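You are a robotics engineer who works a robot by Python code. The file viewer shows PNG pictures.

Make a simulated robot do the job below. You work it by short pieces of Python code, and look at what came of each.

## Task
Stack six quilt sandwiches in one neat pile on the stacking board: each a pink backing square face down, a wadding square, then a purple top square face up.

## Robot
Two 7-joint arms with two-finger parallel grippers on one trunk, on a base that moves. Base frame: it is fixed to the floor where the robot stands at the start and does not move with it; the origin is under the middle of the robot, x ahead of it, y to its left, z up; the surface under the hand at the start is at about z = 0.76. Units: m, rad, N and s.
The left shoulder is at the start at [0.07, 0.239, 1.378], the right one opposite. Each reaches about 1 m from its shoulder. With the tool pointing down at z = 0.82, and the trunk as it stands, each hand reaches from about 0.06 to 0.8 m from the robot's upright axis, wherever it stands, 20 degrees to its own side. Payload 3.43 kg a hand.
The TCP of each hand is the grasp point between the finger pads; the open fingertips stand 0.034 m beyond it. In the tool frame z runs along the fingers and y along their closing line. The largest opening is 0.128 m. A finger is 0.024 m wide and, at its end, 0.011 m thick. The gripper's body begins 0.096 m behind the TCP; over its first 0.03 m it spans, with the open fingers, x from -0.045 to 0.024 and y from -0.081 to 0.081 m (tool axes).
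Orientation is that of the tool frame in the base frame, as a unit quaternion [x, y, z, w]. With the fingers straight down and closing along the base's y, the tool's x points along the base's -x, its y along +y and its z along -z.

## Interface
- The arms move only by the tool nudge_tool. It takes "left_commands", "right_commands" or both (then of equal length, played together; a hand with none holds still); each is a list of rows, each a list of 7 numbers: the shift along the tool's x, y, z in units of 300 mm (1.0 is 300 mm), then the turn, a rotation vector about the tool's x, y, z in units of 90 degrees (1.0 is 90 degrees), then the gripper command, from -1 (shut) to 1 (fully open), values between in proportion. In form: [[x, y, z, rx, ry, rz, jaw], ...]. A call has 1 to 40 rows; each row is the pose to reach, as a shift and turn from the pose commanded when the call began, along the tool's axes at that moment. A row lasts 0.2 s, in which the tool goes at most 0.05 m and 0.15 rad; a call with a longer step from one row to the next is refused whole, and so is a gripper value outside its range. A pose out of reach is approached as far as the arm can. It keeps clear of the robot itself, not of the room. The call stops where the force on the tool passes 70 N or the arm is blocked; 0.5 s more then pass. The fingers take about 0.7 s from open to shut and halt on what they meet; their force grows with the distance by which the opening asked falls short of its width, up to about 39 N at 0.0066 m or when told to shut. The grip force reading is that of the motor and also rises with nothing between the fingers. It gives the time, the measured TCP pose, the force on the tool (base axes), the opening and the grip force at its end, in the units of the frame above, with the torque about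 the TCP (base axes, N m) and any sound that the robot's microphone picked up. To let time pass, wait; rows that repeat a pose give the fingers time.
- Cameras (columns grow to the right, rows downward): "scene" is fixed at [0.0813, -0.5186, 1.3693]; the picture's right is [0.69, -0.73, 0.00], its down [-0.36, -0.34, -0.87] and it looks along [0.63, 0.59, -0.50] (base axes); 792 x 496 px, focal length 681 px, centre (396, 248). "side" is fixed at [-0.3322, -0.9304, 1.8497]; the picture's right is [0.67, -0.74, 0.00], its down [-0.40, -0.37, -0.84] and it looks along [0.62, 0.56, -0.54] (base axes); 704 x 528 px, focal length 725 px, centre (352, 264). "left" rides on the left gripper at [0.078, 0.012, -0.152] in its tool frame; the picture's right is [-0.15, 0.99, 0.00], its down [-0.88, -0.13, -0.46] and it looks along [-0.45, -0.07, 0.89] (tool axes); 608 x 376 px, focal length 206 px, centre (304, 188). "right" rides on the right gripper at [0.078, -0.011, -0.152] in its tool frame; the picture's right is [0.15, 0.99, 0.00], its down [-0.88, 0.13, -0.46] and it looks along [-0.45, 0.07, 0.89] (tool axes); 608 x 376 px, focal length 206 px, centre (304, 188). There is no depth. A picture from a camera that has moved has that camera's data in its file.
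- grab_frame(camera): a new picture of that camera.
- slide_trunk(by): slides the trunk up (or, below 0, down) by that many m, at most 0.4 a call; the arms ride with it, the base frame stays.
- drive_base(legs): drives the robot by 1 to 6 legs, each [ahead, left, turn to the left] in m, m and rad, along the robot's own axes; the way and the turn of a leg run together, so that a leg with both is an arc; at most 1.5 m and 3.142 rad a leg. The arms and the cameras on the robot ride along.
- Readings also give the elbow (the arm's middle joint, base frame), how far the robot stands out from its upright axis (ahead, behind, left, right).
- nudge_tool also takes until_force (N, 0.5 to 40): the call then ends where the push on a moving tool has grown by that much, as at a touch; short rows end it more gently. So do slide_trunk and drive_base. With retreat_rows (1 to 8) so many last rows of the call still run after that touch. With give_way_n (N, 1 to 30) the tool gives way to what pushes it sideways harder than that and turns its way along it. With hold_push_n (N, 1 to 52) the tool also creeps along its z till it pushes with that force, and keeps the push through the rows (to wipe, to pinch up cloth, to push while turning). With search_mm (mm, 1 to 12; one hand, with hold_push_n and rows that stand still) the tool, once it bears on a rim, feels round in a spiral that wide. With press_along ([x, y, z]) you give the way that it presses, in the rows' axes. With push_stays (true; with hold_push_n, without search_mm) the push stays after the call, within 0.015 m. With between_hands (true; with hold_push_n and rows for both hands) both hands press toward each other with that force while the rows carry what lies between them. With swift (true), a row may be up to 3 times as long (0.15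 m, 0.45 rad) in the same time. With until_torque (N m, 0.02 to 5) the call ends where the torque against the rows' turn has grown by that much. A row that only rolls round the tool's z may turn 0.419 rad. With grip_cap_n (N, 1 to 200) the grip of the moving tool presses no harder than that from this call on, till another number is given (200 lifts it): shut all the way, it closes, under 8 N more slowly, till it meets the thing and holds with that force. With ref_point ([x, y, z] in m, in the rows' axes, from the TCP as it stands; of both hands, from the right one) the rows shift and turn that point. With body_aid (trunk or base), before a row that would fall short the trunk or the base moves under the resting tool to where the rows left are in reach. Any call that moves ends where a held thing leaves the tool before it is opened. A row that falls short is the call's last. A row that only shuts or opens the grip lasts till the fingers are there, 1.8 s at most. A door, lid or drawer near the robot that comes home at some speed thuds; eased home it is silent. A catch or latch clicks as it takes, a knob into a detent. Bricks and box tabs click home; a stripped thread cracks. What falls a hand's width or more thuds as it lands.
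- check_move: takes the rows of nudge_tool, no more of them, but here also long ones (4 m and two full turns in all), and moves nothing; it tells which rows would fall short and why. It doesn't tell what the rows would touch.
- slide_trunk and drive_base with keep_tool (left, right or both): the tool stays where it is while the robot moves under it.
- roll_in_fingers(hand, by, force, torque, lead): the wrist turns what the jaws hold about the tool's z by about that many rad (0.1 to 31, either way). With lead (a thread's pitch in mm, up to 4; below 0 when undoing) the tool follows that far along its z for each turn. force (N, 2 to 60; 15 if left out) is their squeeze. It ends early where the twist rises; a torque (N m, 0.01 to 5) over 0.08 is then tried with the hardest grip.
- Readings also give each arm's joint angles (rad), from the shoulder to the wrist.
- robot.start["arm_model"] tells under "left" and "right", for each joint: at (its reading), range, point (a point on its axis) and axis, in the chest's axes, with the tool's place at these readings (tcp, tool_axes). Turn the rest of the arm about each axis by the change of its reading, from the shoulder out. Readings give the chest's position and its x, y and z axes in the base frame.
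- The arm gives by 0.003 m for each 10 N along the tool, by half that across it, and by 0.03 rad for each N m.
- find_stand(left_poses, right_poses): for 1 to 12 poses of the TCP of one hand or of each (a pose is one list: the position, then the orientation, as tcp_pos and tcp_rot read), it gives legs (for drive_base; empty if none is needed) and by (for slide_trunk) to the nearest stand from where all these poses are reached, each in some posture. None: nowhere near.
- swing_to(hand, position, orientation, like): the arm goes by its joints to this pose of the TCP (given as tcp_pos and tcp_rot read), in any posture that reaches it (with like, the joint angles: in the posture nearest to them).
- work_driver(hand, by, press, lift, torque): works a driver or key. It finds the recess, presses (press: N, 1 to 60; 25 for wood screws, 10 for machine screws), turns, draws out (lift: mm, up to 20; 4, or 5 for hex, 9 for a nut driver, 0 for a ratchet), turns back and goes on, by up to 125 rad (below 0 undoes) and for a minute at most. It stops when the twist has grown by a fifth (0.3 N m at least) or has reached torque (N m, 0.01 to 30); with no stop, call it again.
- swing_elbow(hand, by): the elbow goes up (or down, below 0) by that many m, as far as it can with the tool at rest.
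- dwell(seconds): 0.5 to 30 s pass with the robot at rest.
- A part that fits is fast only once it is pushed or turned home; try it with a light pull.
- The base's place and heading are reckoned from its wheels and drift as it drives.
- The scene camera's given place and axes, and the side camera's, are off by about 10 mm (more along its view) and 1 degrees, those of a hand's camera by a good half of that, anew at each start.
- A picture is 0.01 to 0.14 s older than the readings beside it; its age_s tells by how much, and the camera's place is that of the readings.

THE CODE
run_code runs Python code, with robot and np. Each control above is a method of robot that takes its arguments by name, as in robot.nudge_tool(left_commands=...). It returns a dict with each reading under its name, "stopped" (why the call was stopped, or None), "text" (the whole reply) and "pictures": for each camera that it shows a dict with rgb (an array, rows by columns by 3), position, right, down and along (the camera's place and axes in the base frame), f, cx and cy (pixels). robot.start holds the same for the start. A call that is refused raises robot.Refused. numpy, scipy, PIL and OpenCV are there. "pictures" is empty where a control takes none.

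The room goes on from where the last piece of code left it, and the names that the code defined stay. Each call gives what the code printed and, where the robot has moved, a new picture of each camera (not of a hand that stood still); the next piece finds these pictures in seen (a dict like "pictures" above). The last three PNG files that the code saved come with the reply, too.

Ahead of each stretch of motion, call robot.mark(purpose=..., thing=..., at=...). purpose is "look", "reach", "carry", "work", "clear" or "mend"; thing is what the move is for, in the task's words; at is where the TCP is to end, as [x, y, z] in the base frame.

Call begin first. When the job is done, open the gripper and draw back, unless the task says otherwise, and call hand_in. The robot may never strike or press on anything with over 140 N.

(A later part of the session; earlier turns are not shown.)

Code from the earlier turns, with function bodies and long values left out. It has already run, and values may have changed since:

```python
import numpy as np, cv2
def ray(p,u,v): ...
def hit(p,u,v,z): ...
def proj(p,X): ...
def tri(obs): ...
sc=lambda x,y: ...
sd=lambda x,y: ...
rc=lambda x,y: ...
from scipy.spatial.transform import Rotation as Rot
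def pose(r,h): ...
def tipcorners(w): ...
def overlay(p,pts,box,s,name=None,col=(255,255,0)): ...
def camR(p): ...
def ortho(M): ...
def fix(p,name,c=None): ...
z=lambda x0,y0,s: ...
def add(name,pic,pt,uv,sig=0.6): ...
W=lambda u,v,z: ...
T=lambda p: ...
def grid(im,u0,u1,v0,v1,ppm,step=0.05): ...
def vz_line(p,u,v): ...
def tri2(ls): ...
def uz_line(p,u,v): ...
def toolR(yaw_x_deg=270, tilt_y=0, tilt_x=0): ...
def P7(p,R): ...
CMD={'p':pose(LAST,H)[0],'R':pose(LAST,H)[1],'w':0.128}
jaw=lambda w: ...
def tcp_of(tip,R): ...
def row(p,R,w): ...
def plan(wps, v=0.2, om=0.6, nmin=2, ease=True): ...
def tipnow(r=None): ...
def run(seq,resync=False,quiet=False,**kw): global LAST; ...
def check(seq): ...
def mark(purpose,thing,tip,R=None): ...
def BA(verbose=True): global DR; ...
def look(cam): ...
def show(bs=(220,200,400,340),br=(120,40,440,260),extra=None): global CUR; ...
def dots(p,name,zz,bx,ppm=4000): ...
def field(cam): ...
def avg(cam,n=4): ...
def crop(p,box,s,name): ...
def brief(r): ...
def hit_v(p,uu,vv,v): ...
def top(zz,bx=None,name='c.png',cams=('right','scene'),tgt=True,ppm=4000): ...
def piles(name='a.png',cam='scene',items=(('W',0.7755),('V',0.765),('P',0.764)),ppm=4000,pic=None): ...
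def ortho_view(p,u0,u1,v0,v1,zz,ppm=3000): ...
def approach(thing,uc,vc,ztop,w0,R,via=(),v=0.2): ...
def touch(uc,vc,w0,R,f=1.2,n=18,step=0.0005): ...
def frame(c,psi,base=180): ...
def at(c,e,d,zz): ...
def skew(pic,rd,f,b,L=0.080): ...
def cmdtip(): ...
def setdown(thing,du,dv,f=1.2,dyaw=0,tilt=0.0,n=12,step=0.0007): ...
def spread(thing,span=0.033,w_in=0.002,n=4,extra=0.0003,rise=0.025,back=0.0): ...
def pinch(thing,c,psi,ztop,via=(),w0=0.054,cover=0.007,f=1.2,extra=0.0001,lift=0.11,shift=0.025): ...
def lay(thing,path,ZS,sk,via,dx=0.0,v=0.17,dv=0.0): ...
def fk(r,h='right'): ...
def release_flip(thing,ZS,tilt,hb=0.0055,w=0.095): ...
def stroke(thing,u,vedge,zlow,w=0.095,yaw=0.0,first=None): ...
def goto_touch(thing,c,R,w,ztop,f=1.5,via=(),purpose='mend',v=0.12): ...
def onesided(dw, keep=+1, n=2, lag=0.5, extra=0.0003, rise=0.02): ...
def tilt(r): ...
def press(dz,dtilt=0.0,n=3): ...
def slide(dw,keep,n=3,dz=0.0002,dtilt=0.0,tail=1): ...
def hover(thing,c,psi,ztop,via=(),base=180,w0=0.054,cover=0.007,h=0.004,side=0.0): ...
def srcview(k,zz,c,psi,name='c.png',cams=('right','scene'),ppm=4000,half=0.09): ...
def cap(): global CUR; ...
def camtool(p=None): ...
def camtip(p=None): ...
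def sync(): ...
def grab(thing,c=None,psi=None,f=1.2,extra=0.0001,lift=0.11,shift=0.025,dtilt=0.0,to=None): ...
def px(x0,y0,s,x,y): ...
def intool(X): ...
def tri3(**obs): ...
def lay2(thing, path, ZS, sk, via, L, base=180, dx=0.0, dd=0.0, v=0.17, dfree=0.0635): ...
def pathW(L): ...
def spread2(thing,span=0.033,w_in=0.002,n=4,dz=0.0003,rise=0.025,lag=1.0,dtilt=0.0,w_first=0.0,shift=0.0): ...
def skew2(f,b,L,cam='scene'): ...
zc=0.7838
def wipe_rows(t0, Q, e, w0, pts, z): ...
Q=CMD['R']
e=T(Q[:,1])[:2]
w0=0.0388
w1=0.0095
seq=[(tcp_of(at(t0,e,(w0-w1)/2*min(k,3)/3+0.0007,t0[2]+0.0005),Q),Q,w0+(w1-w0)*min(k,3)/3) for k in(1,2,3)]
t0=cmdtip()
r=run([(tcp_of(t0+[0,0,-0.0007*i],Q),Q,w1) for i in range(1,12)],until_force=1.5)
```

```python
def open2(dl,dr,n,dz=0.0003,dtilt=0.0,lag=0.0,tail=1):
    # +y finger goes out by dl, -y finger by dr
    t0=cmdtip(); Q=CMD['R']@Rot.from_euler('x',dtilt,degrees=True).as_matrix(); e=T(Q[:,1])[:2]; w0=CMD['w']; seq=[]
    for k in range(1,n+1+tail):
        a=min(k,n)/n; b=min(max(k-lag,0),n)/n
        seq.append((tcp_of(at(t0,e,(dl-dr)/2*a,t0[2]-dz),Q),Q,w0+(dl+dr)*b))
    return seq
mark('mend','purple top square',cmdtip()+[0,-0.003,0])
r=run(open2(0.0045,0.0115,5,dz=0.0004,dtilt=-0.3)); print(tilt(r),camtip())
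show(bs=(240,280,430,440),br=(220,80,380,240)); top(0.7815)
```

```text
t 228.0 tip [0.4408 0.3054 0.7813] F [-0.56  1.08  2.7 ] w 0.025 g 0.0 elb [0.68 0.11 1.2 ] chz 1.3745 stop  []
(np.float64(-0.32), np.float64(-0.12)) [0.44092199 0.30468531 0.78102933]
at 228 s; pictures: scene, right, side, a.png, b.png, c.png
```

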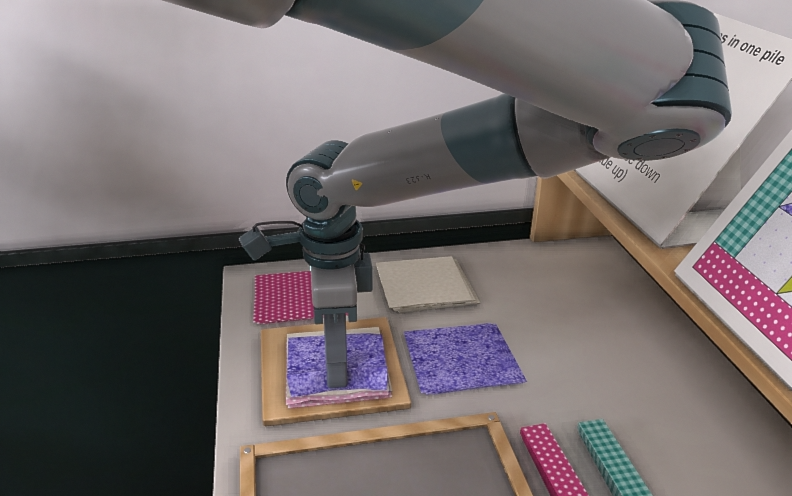

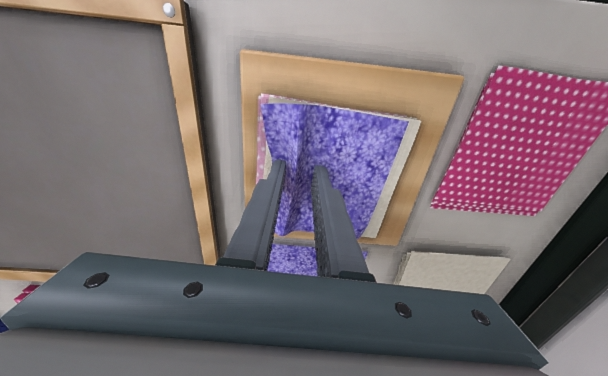

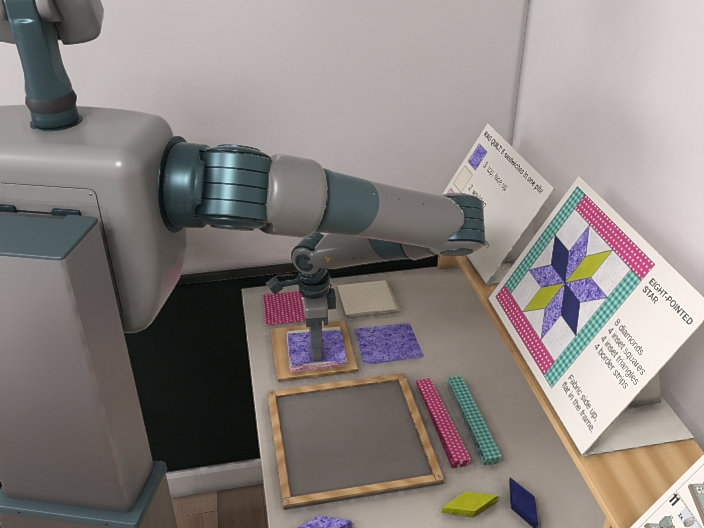

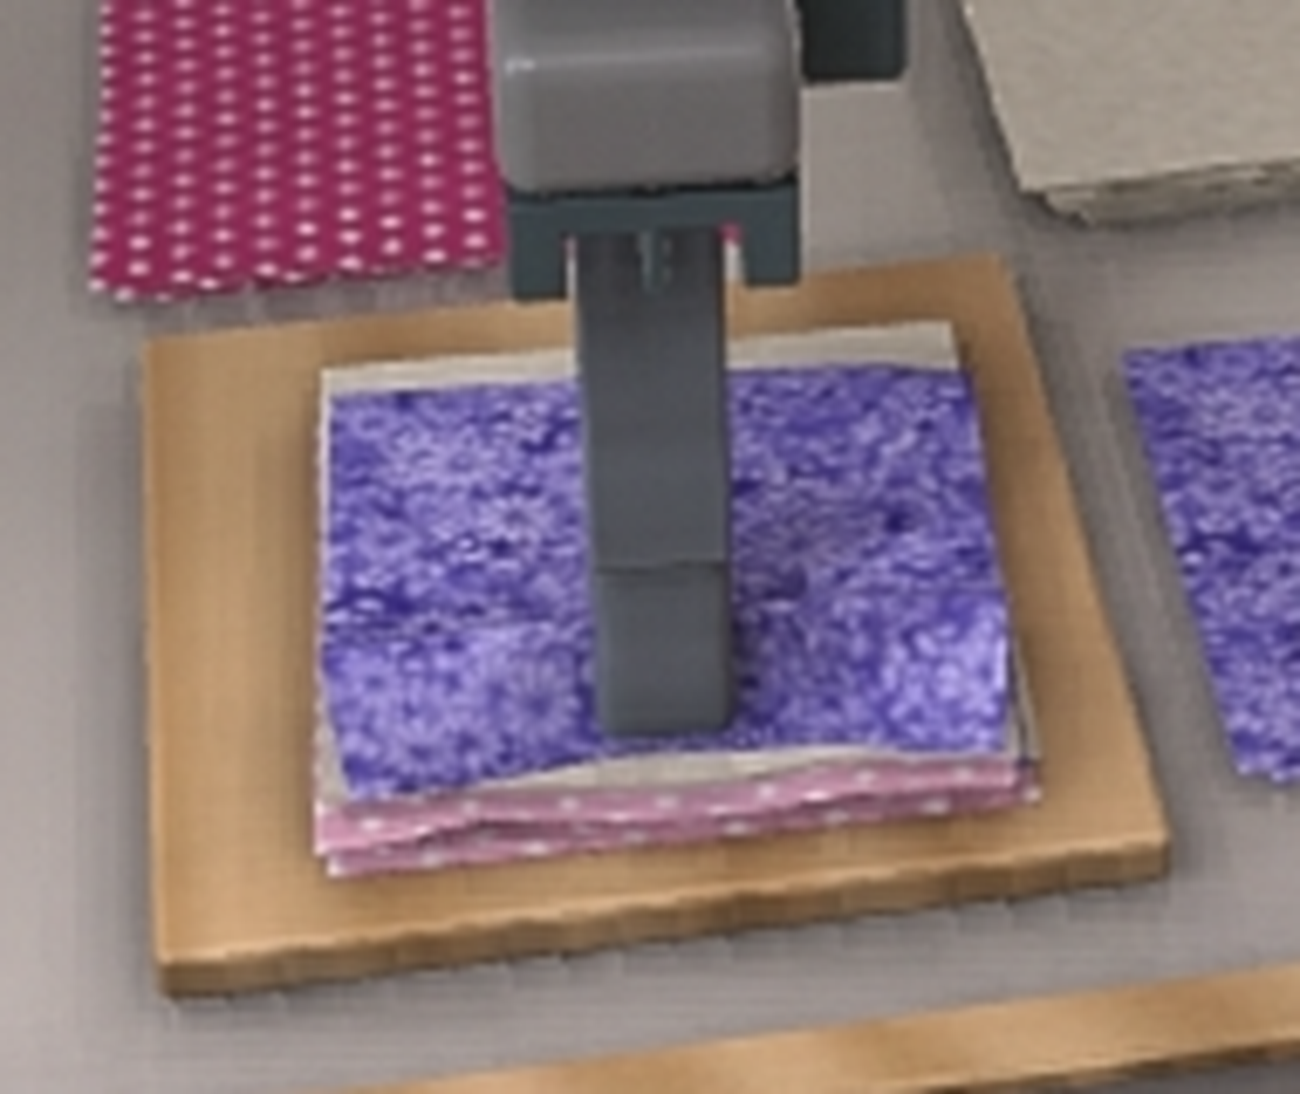

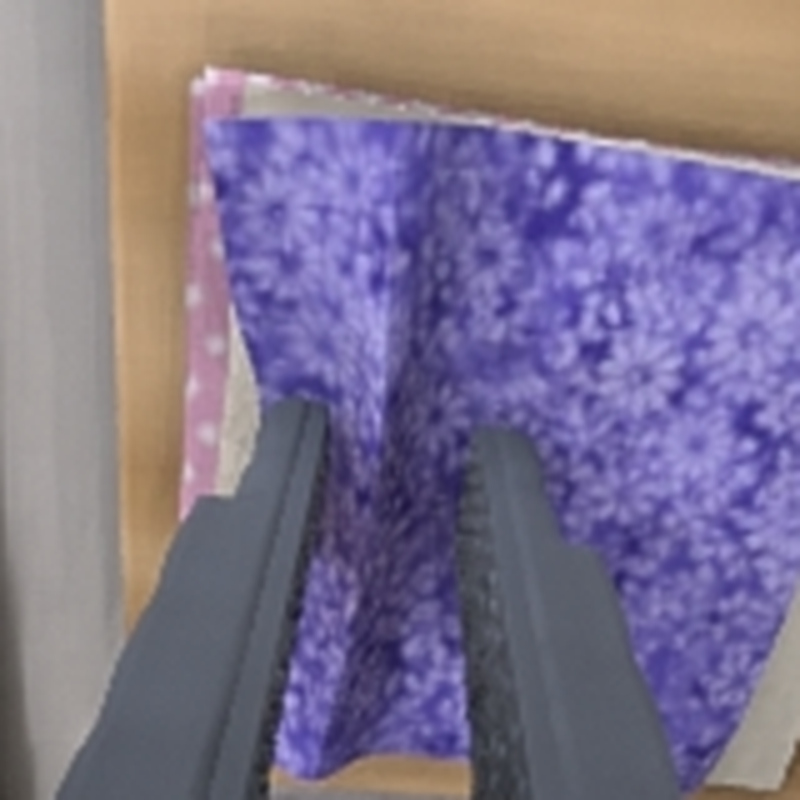

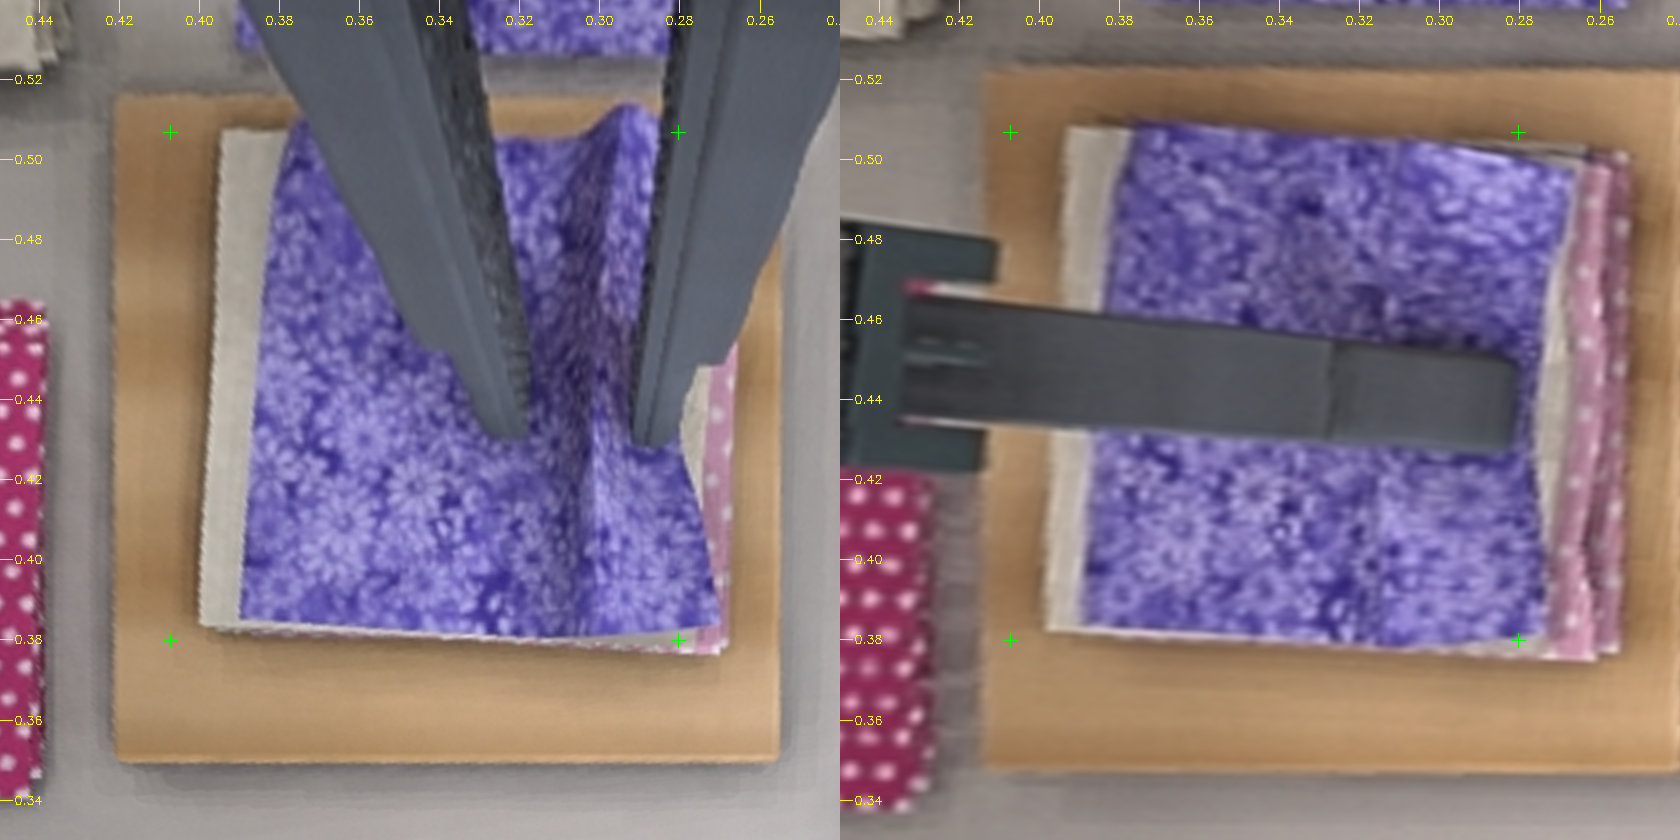

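```python
mark('mend','purple top square',cmdtip()+[0,-0.001,0])
r=run(open2(0.009,0.0105,6,dz=0.0,dtilt=0.0)); print(tilt(r),camtip())
show(bs=(240,280,430,440),br=(160,40,460,260)); top(0.7815)
```

```text
t 229.7 tip [0.4402 0.304  0.7812] F [0.34 0.38 1.7 ] w 0.0453 g 0.0 elb [0.67 0.11 1.2 ] chz 1.3745 stop  []
(np.float64(-0.26), np.float64(0.39)) [0.44054345 0.3026384  0.78173108]
at 230 s; pictures: scene, right, side, a.png, b.png, c.png
```

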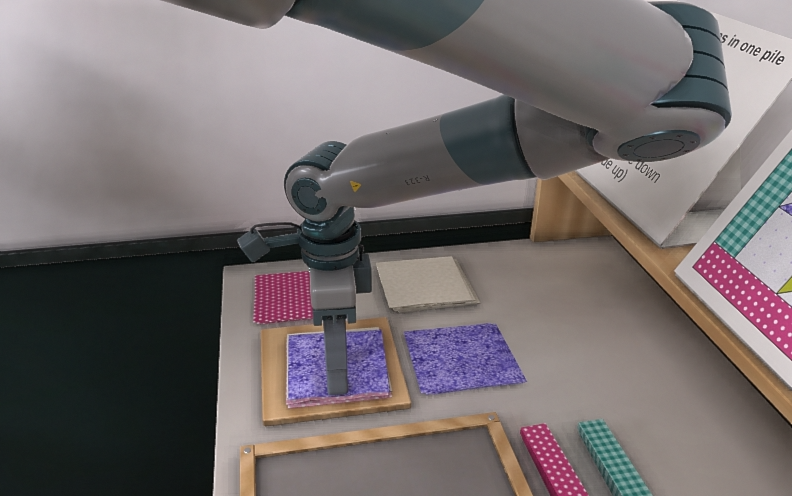

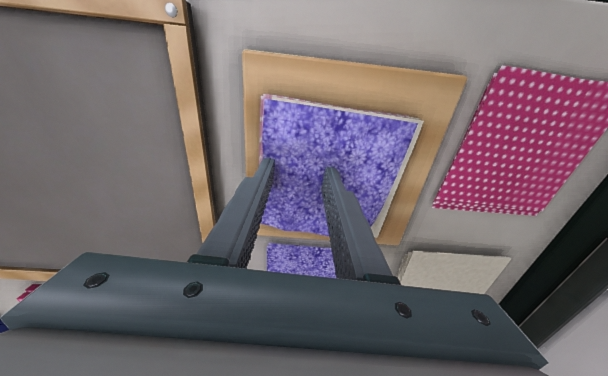

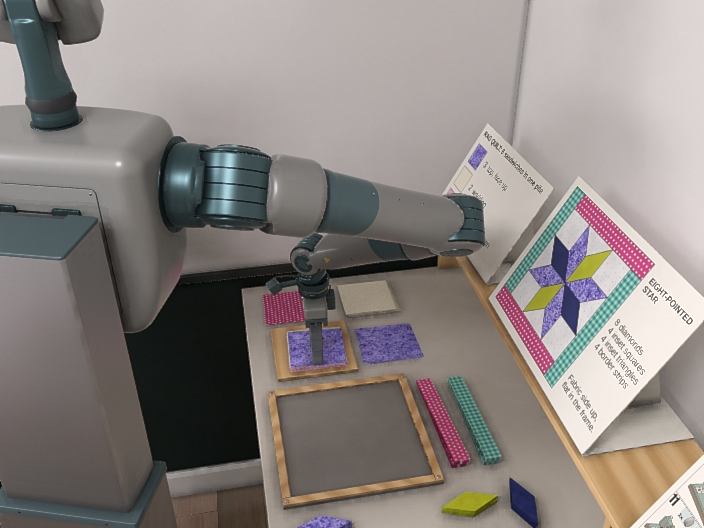

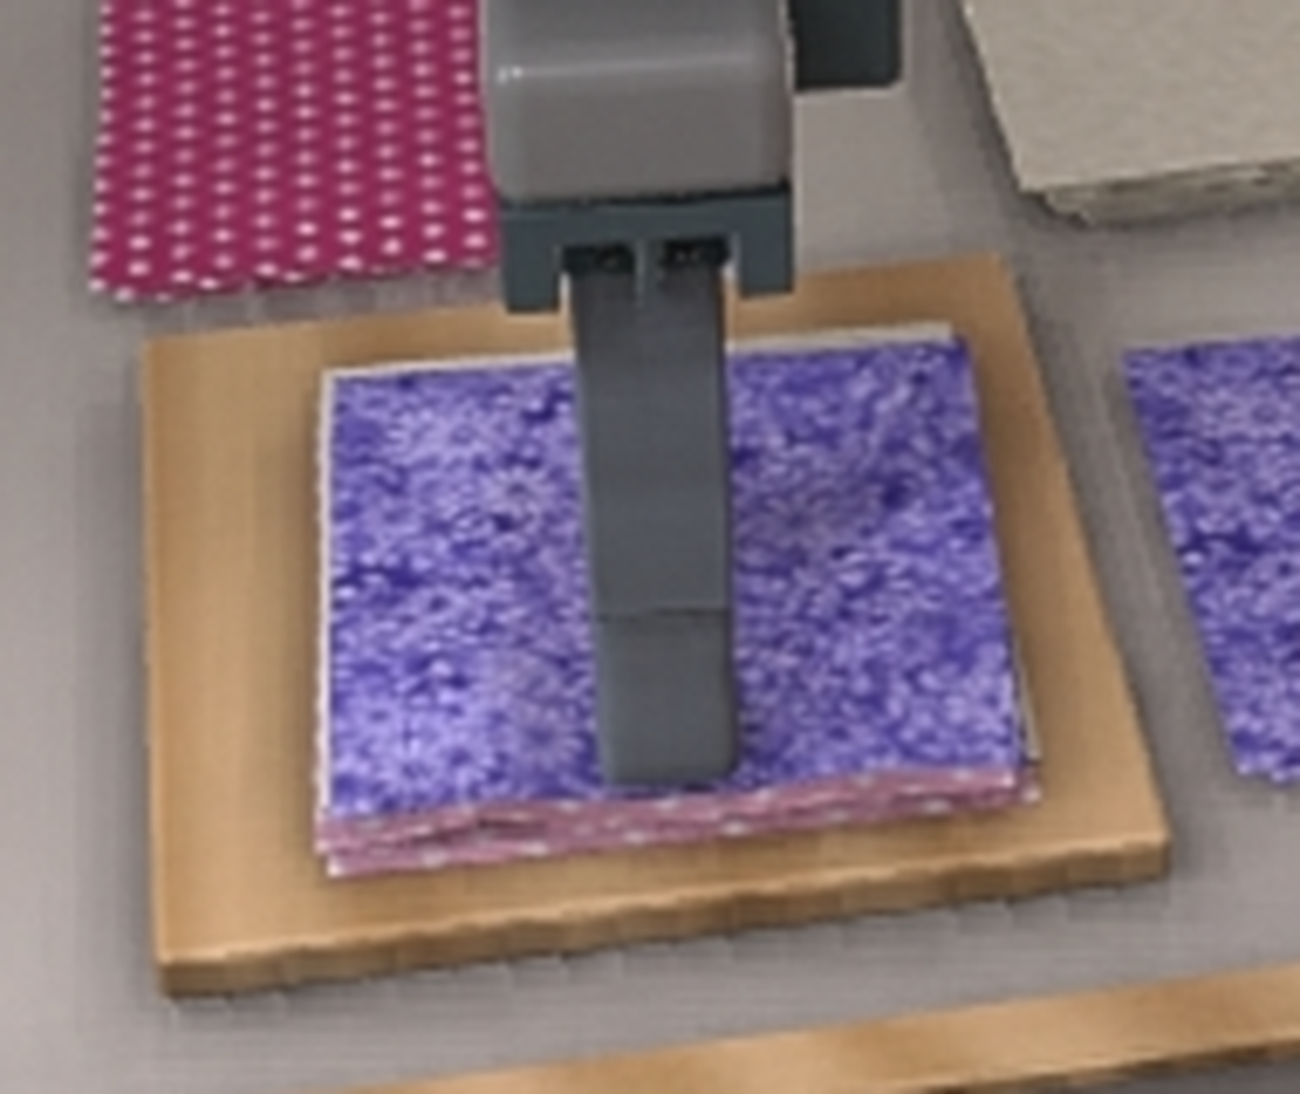

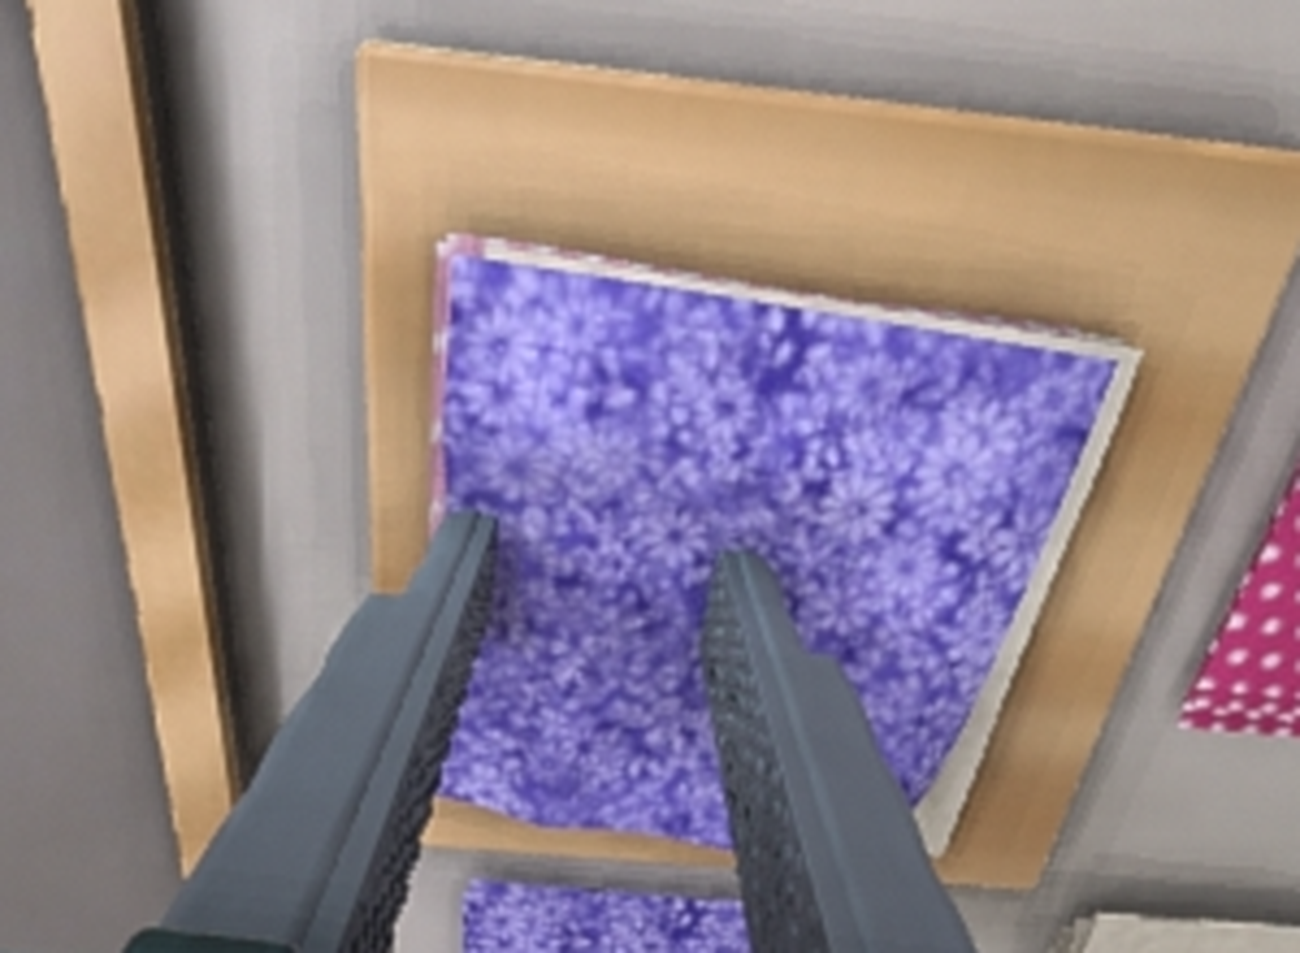

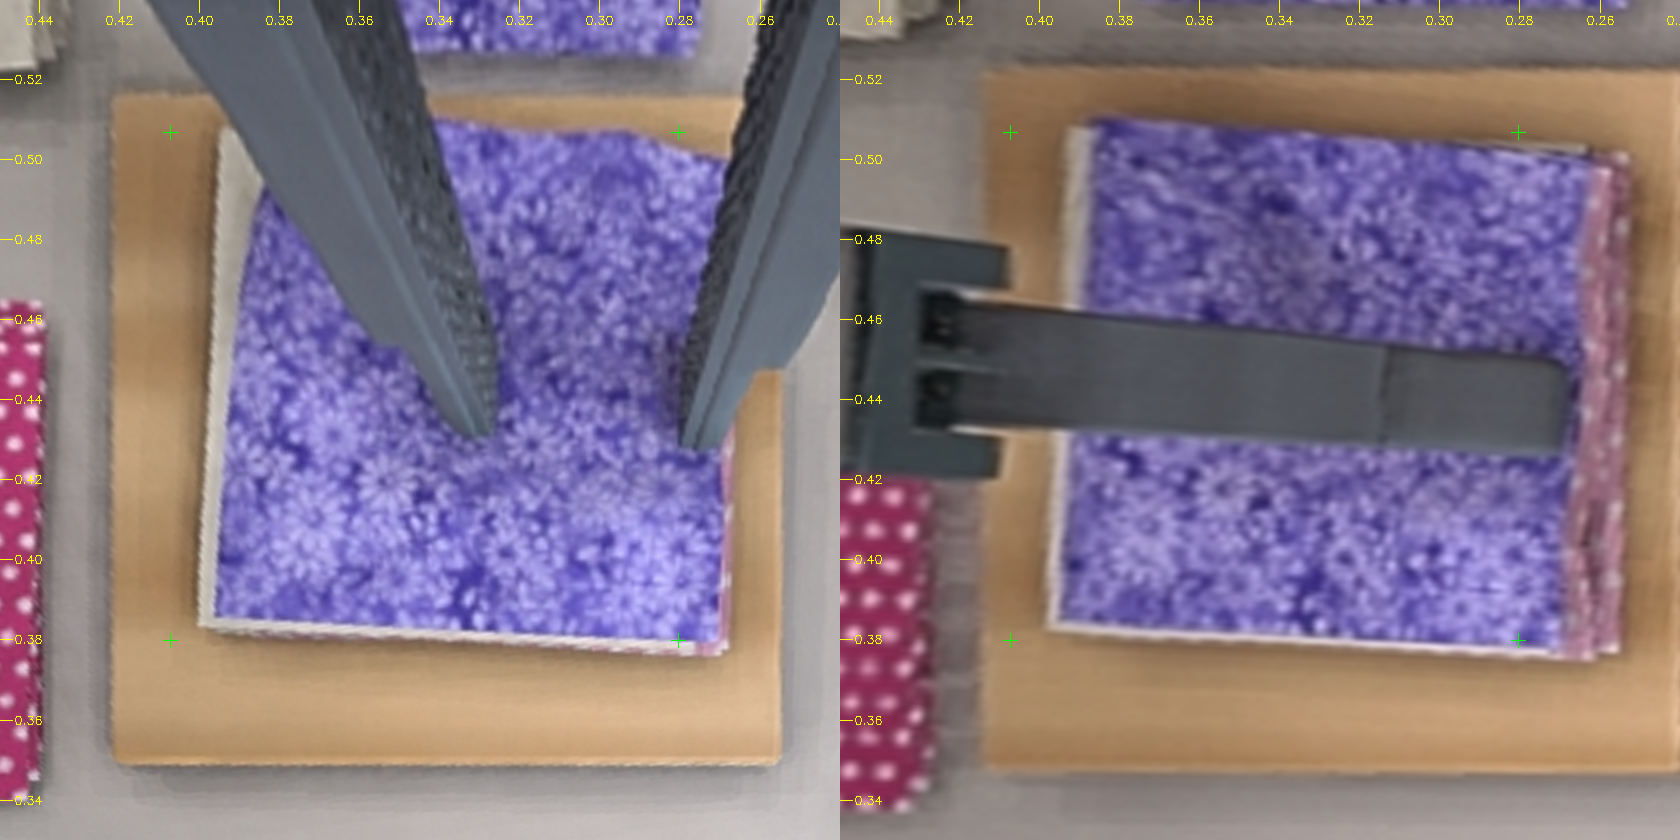

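```python
t0=cmdtip(); Q=CMD['R']
mark('clear','purple top square',(0.438,0.345,0.83),toolR(195))
r=run(plan([(t0+[0,0,0.012],Q,0.046),((0.438,0.345,0.83),toolR(195),0.054)],v=0.12))
UC,VC,PSI=0.4435,0.330,-2.7
show(bs=(240,280,430,440),br=(160,40,460,260)); top(0.7815)
```

```text
t 231.2 tip [0.4379 0.3446 0.829 ] F [ 0.46 -0.28  0.3 ] w 0.0543 g 0.0 elb [0.67 0.14 1.23] chz 1.3745 stop  []
at 231 s; pictures: scene, right, side, a.png, b.png, c.png
```

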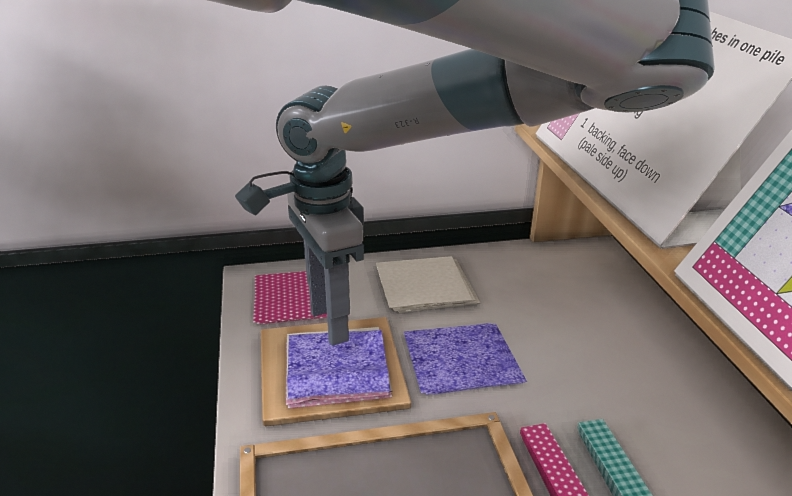

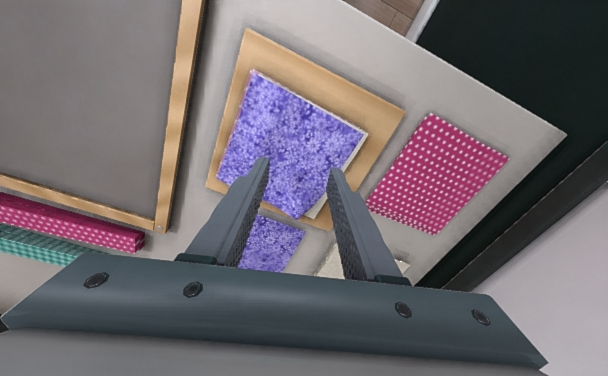

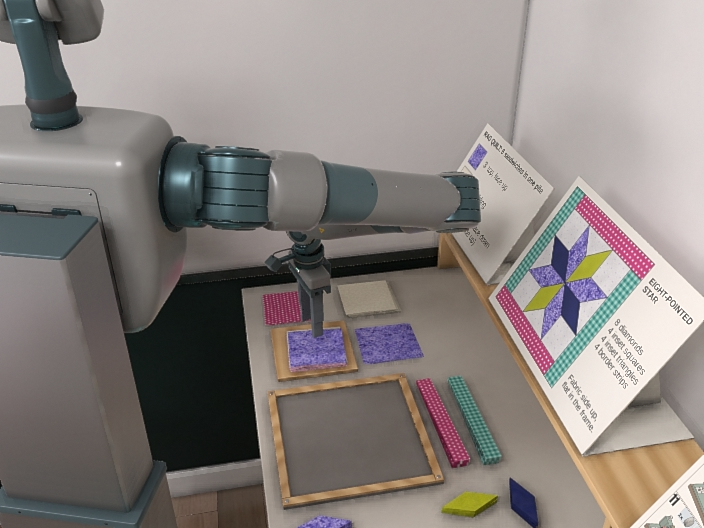

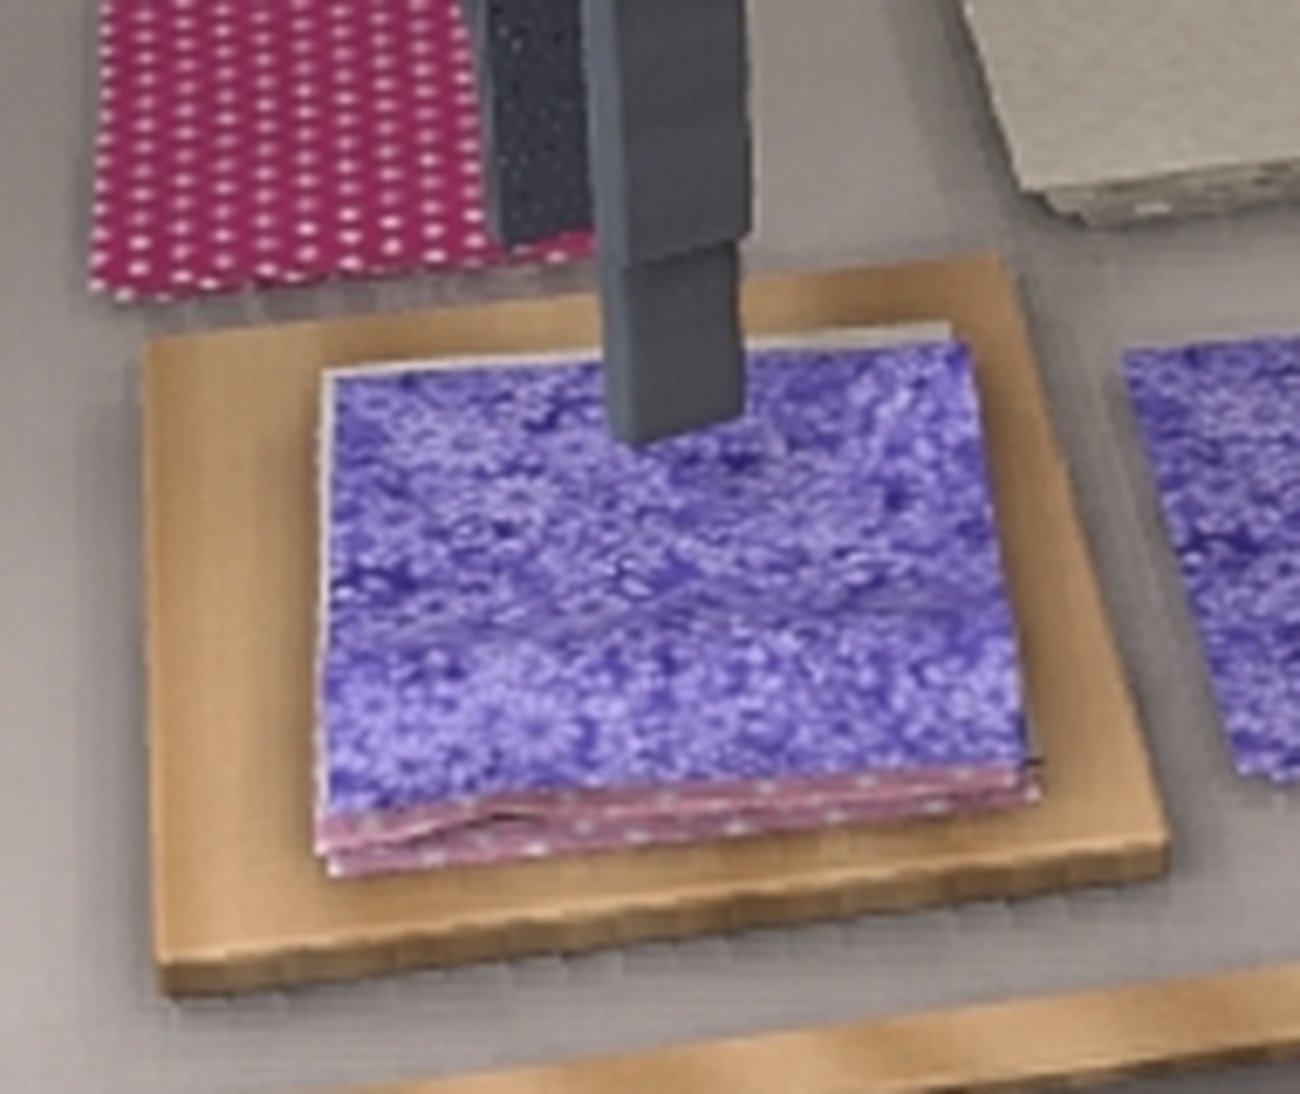

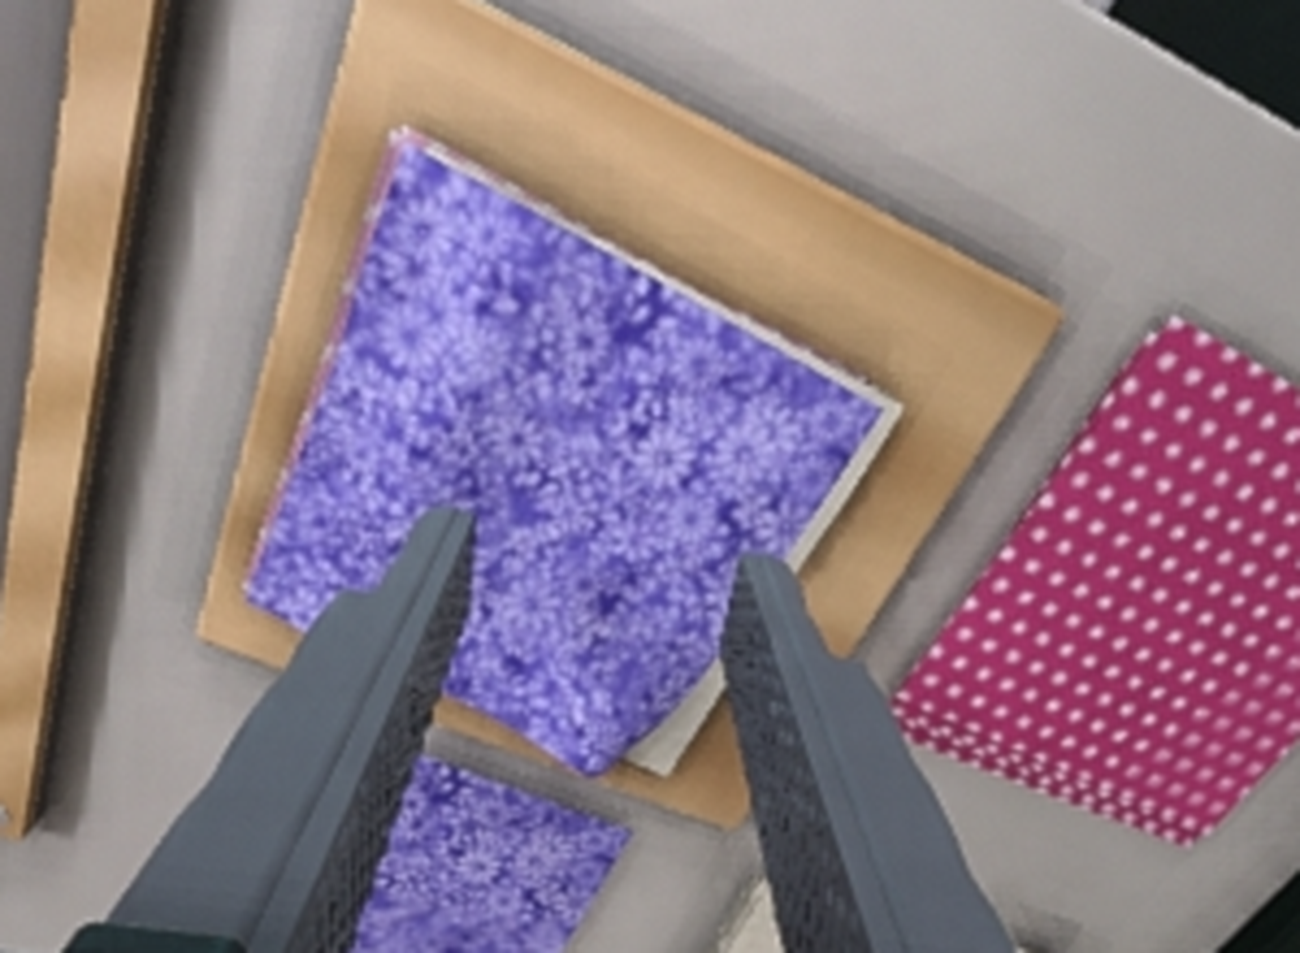

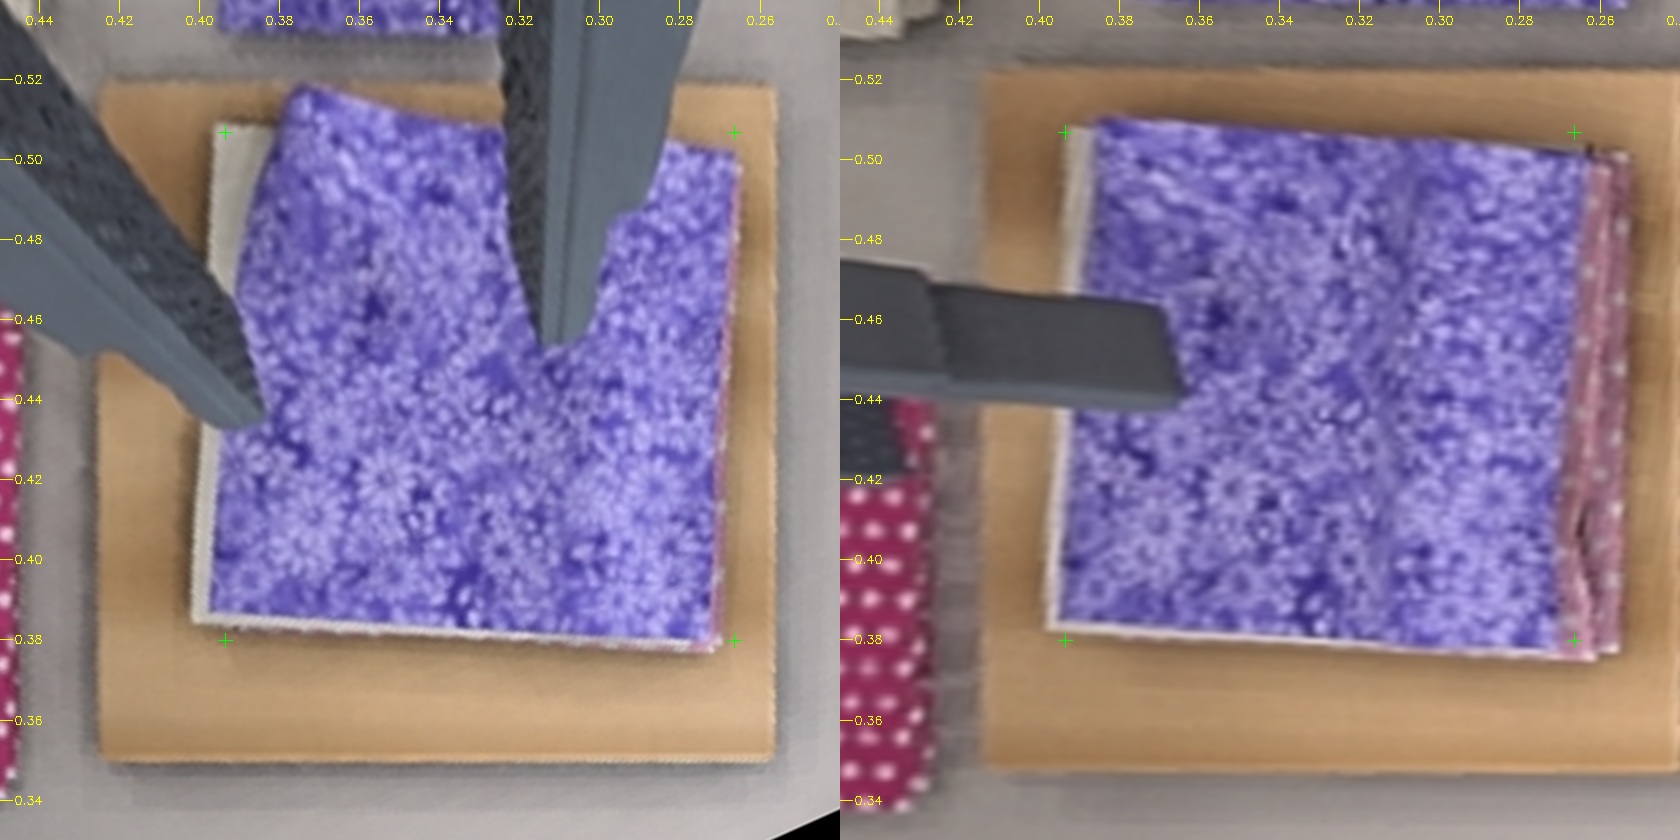

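```python
A={c:avg(c,6) for c in('right','scene','side')}
crop(A['right'],(270,175,340,235),16,'a.png'); crop(A['scene'],(355,315,400,360),22,'b.png'); crop(A['side'],(325,315,360,350),26,'c.png')
```

```text
at 231 s; pictures: a.png, b.png, c.png
```

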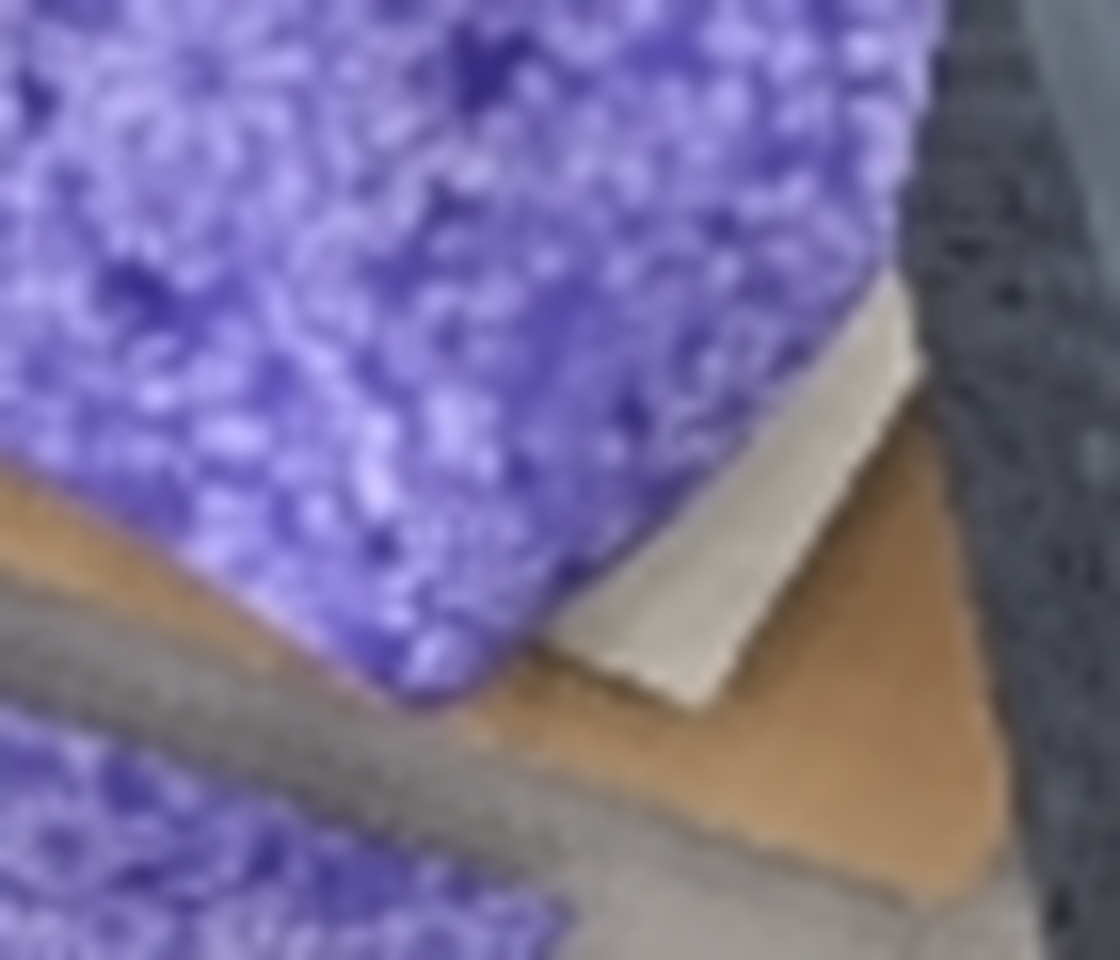

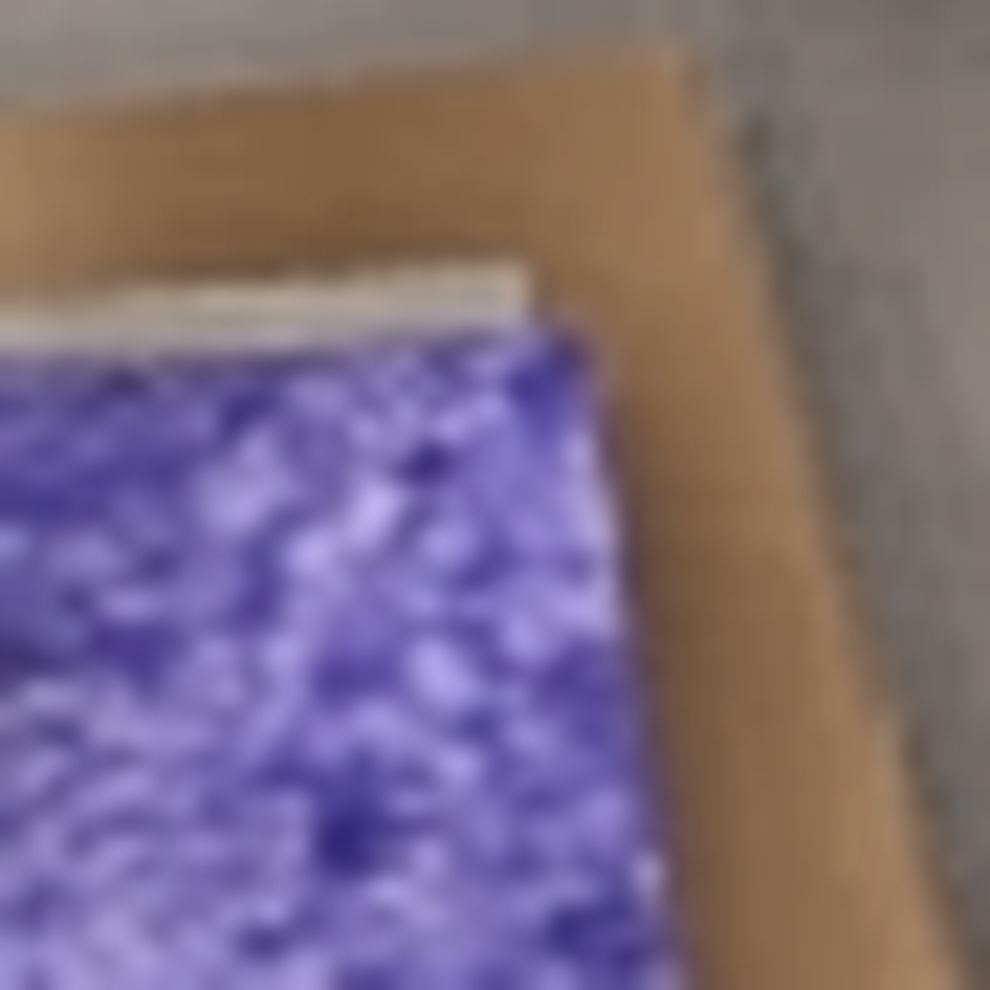

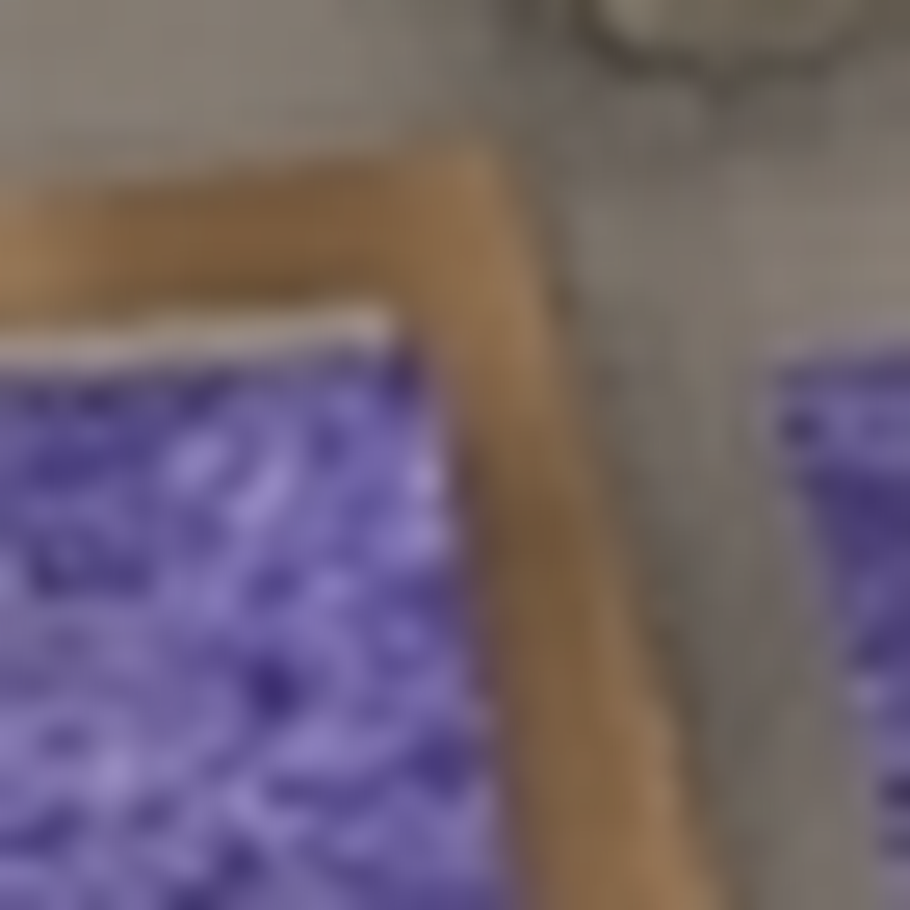

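```python
sync(); R=toolR(180-3); w=0.05; zs=0.7818
mark('mend','purple top square',(0.499,0.330,zs),R)
seq=plan([((0.497,0.343,zs+0.024),R,w),((0.499,0.3425,zs+0.013),R,w)],v=0.14)
print(check(seq)); run(seq); print(camtip())
err=np.clip(np.array([0.499,0.3425,zs+0.013])-camtip(),-0.003,0.003)
seq=[(tcp_of(np.array((0.499,v,zs+h))+err,R),R,w) for v,h in((0.341,0.010),(0.3375,0.008),(0.334,0.0055),(0.3315,0.003))]
run(seq); t0=cmdtip()
r=run([(tcp_of(t0+[0,-0.0003*min(i,3),-0.0007*i],R),R,w) for i in range(1,12)],until_force=1.8); print(tilt(r),camtip())
show(bs=(240,280,430,440),br=(220,80,420,240)); top(0.7815)
```

```text
every row is in reach
t 232.6 tip [0.497  0.3438 0.7934] F [0.14 0.48 0.  ] w 0.0499 g 0.0 elb [0.68 0.11 1.22] chz 1.374 stop  []
[0.49663478 0.34212401 0.79501575]
t 234.1 tip [0.5011 0.3311 0.7836] F [-0.04  0.72  0.4 ] w 0.0499 g 0.0 elb [0.69 0.1  1.22] chz 1.374 stop  []
t 236.2 tip [0.5008 0.3318 0.7808] F [-0.4 -0.3  1.7] w 0.0499 g 0.1 elb [0.68 0.11 1.22] chz 1.374 stop stopped in row 8 (right hand): the force on the tool changed by as muc []
(np.float64(0.25), np.float64(-0.03)) [0.50107292 0.33014129 0.78105417]
at 236 s; pictures: scene, right, side, a.png, b.png, c.png
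```

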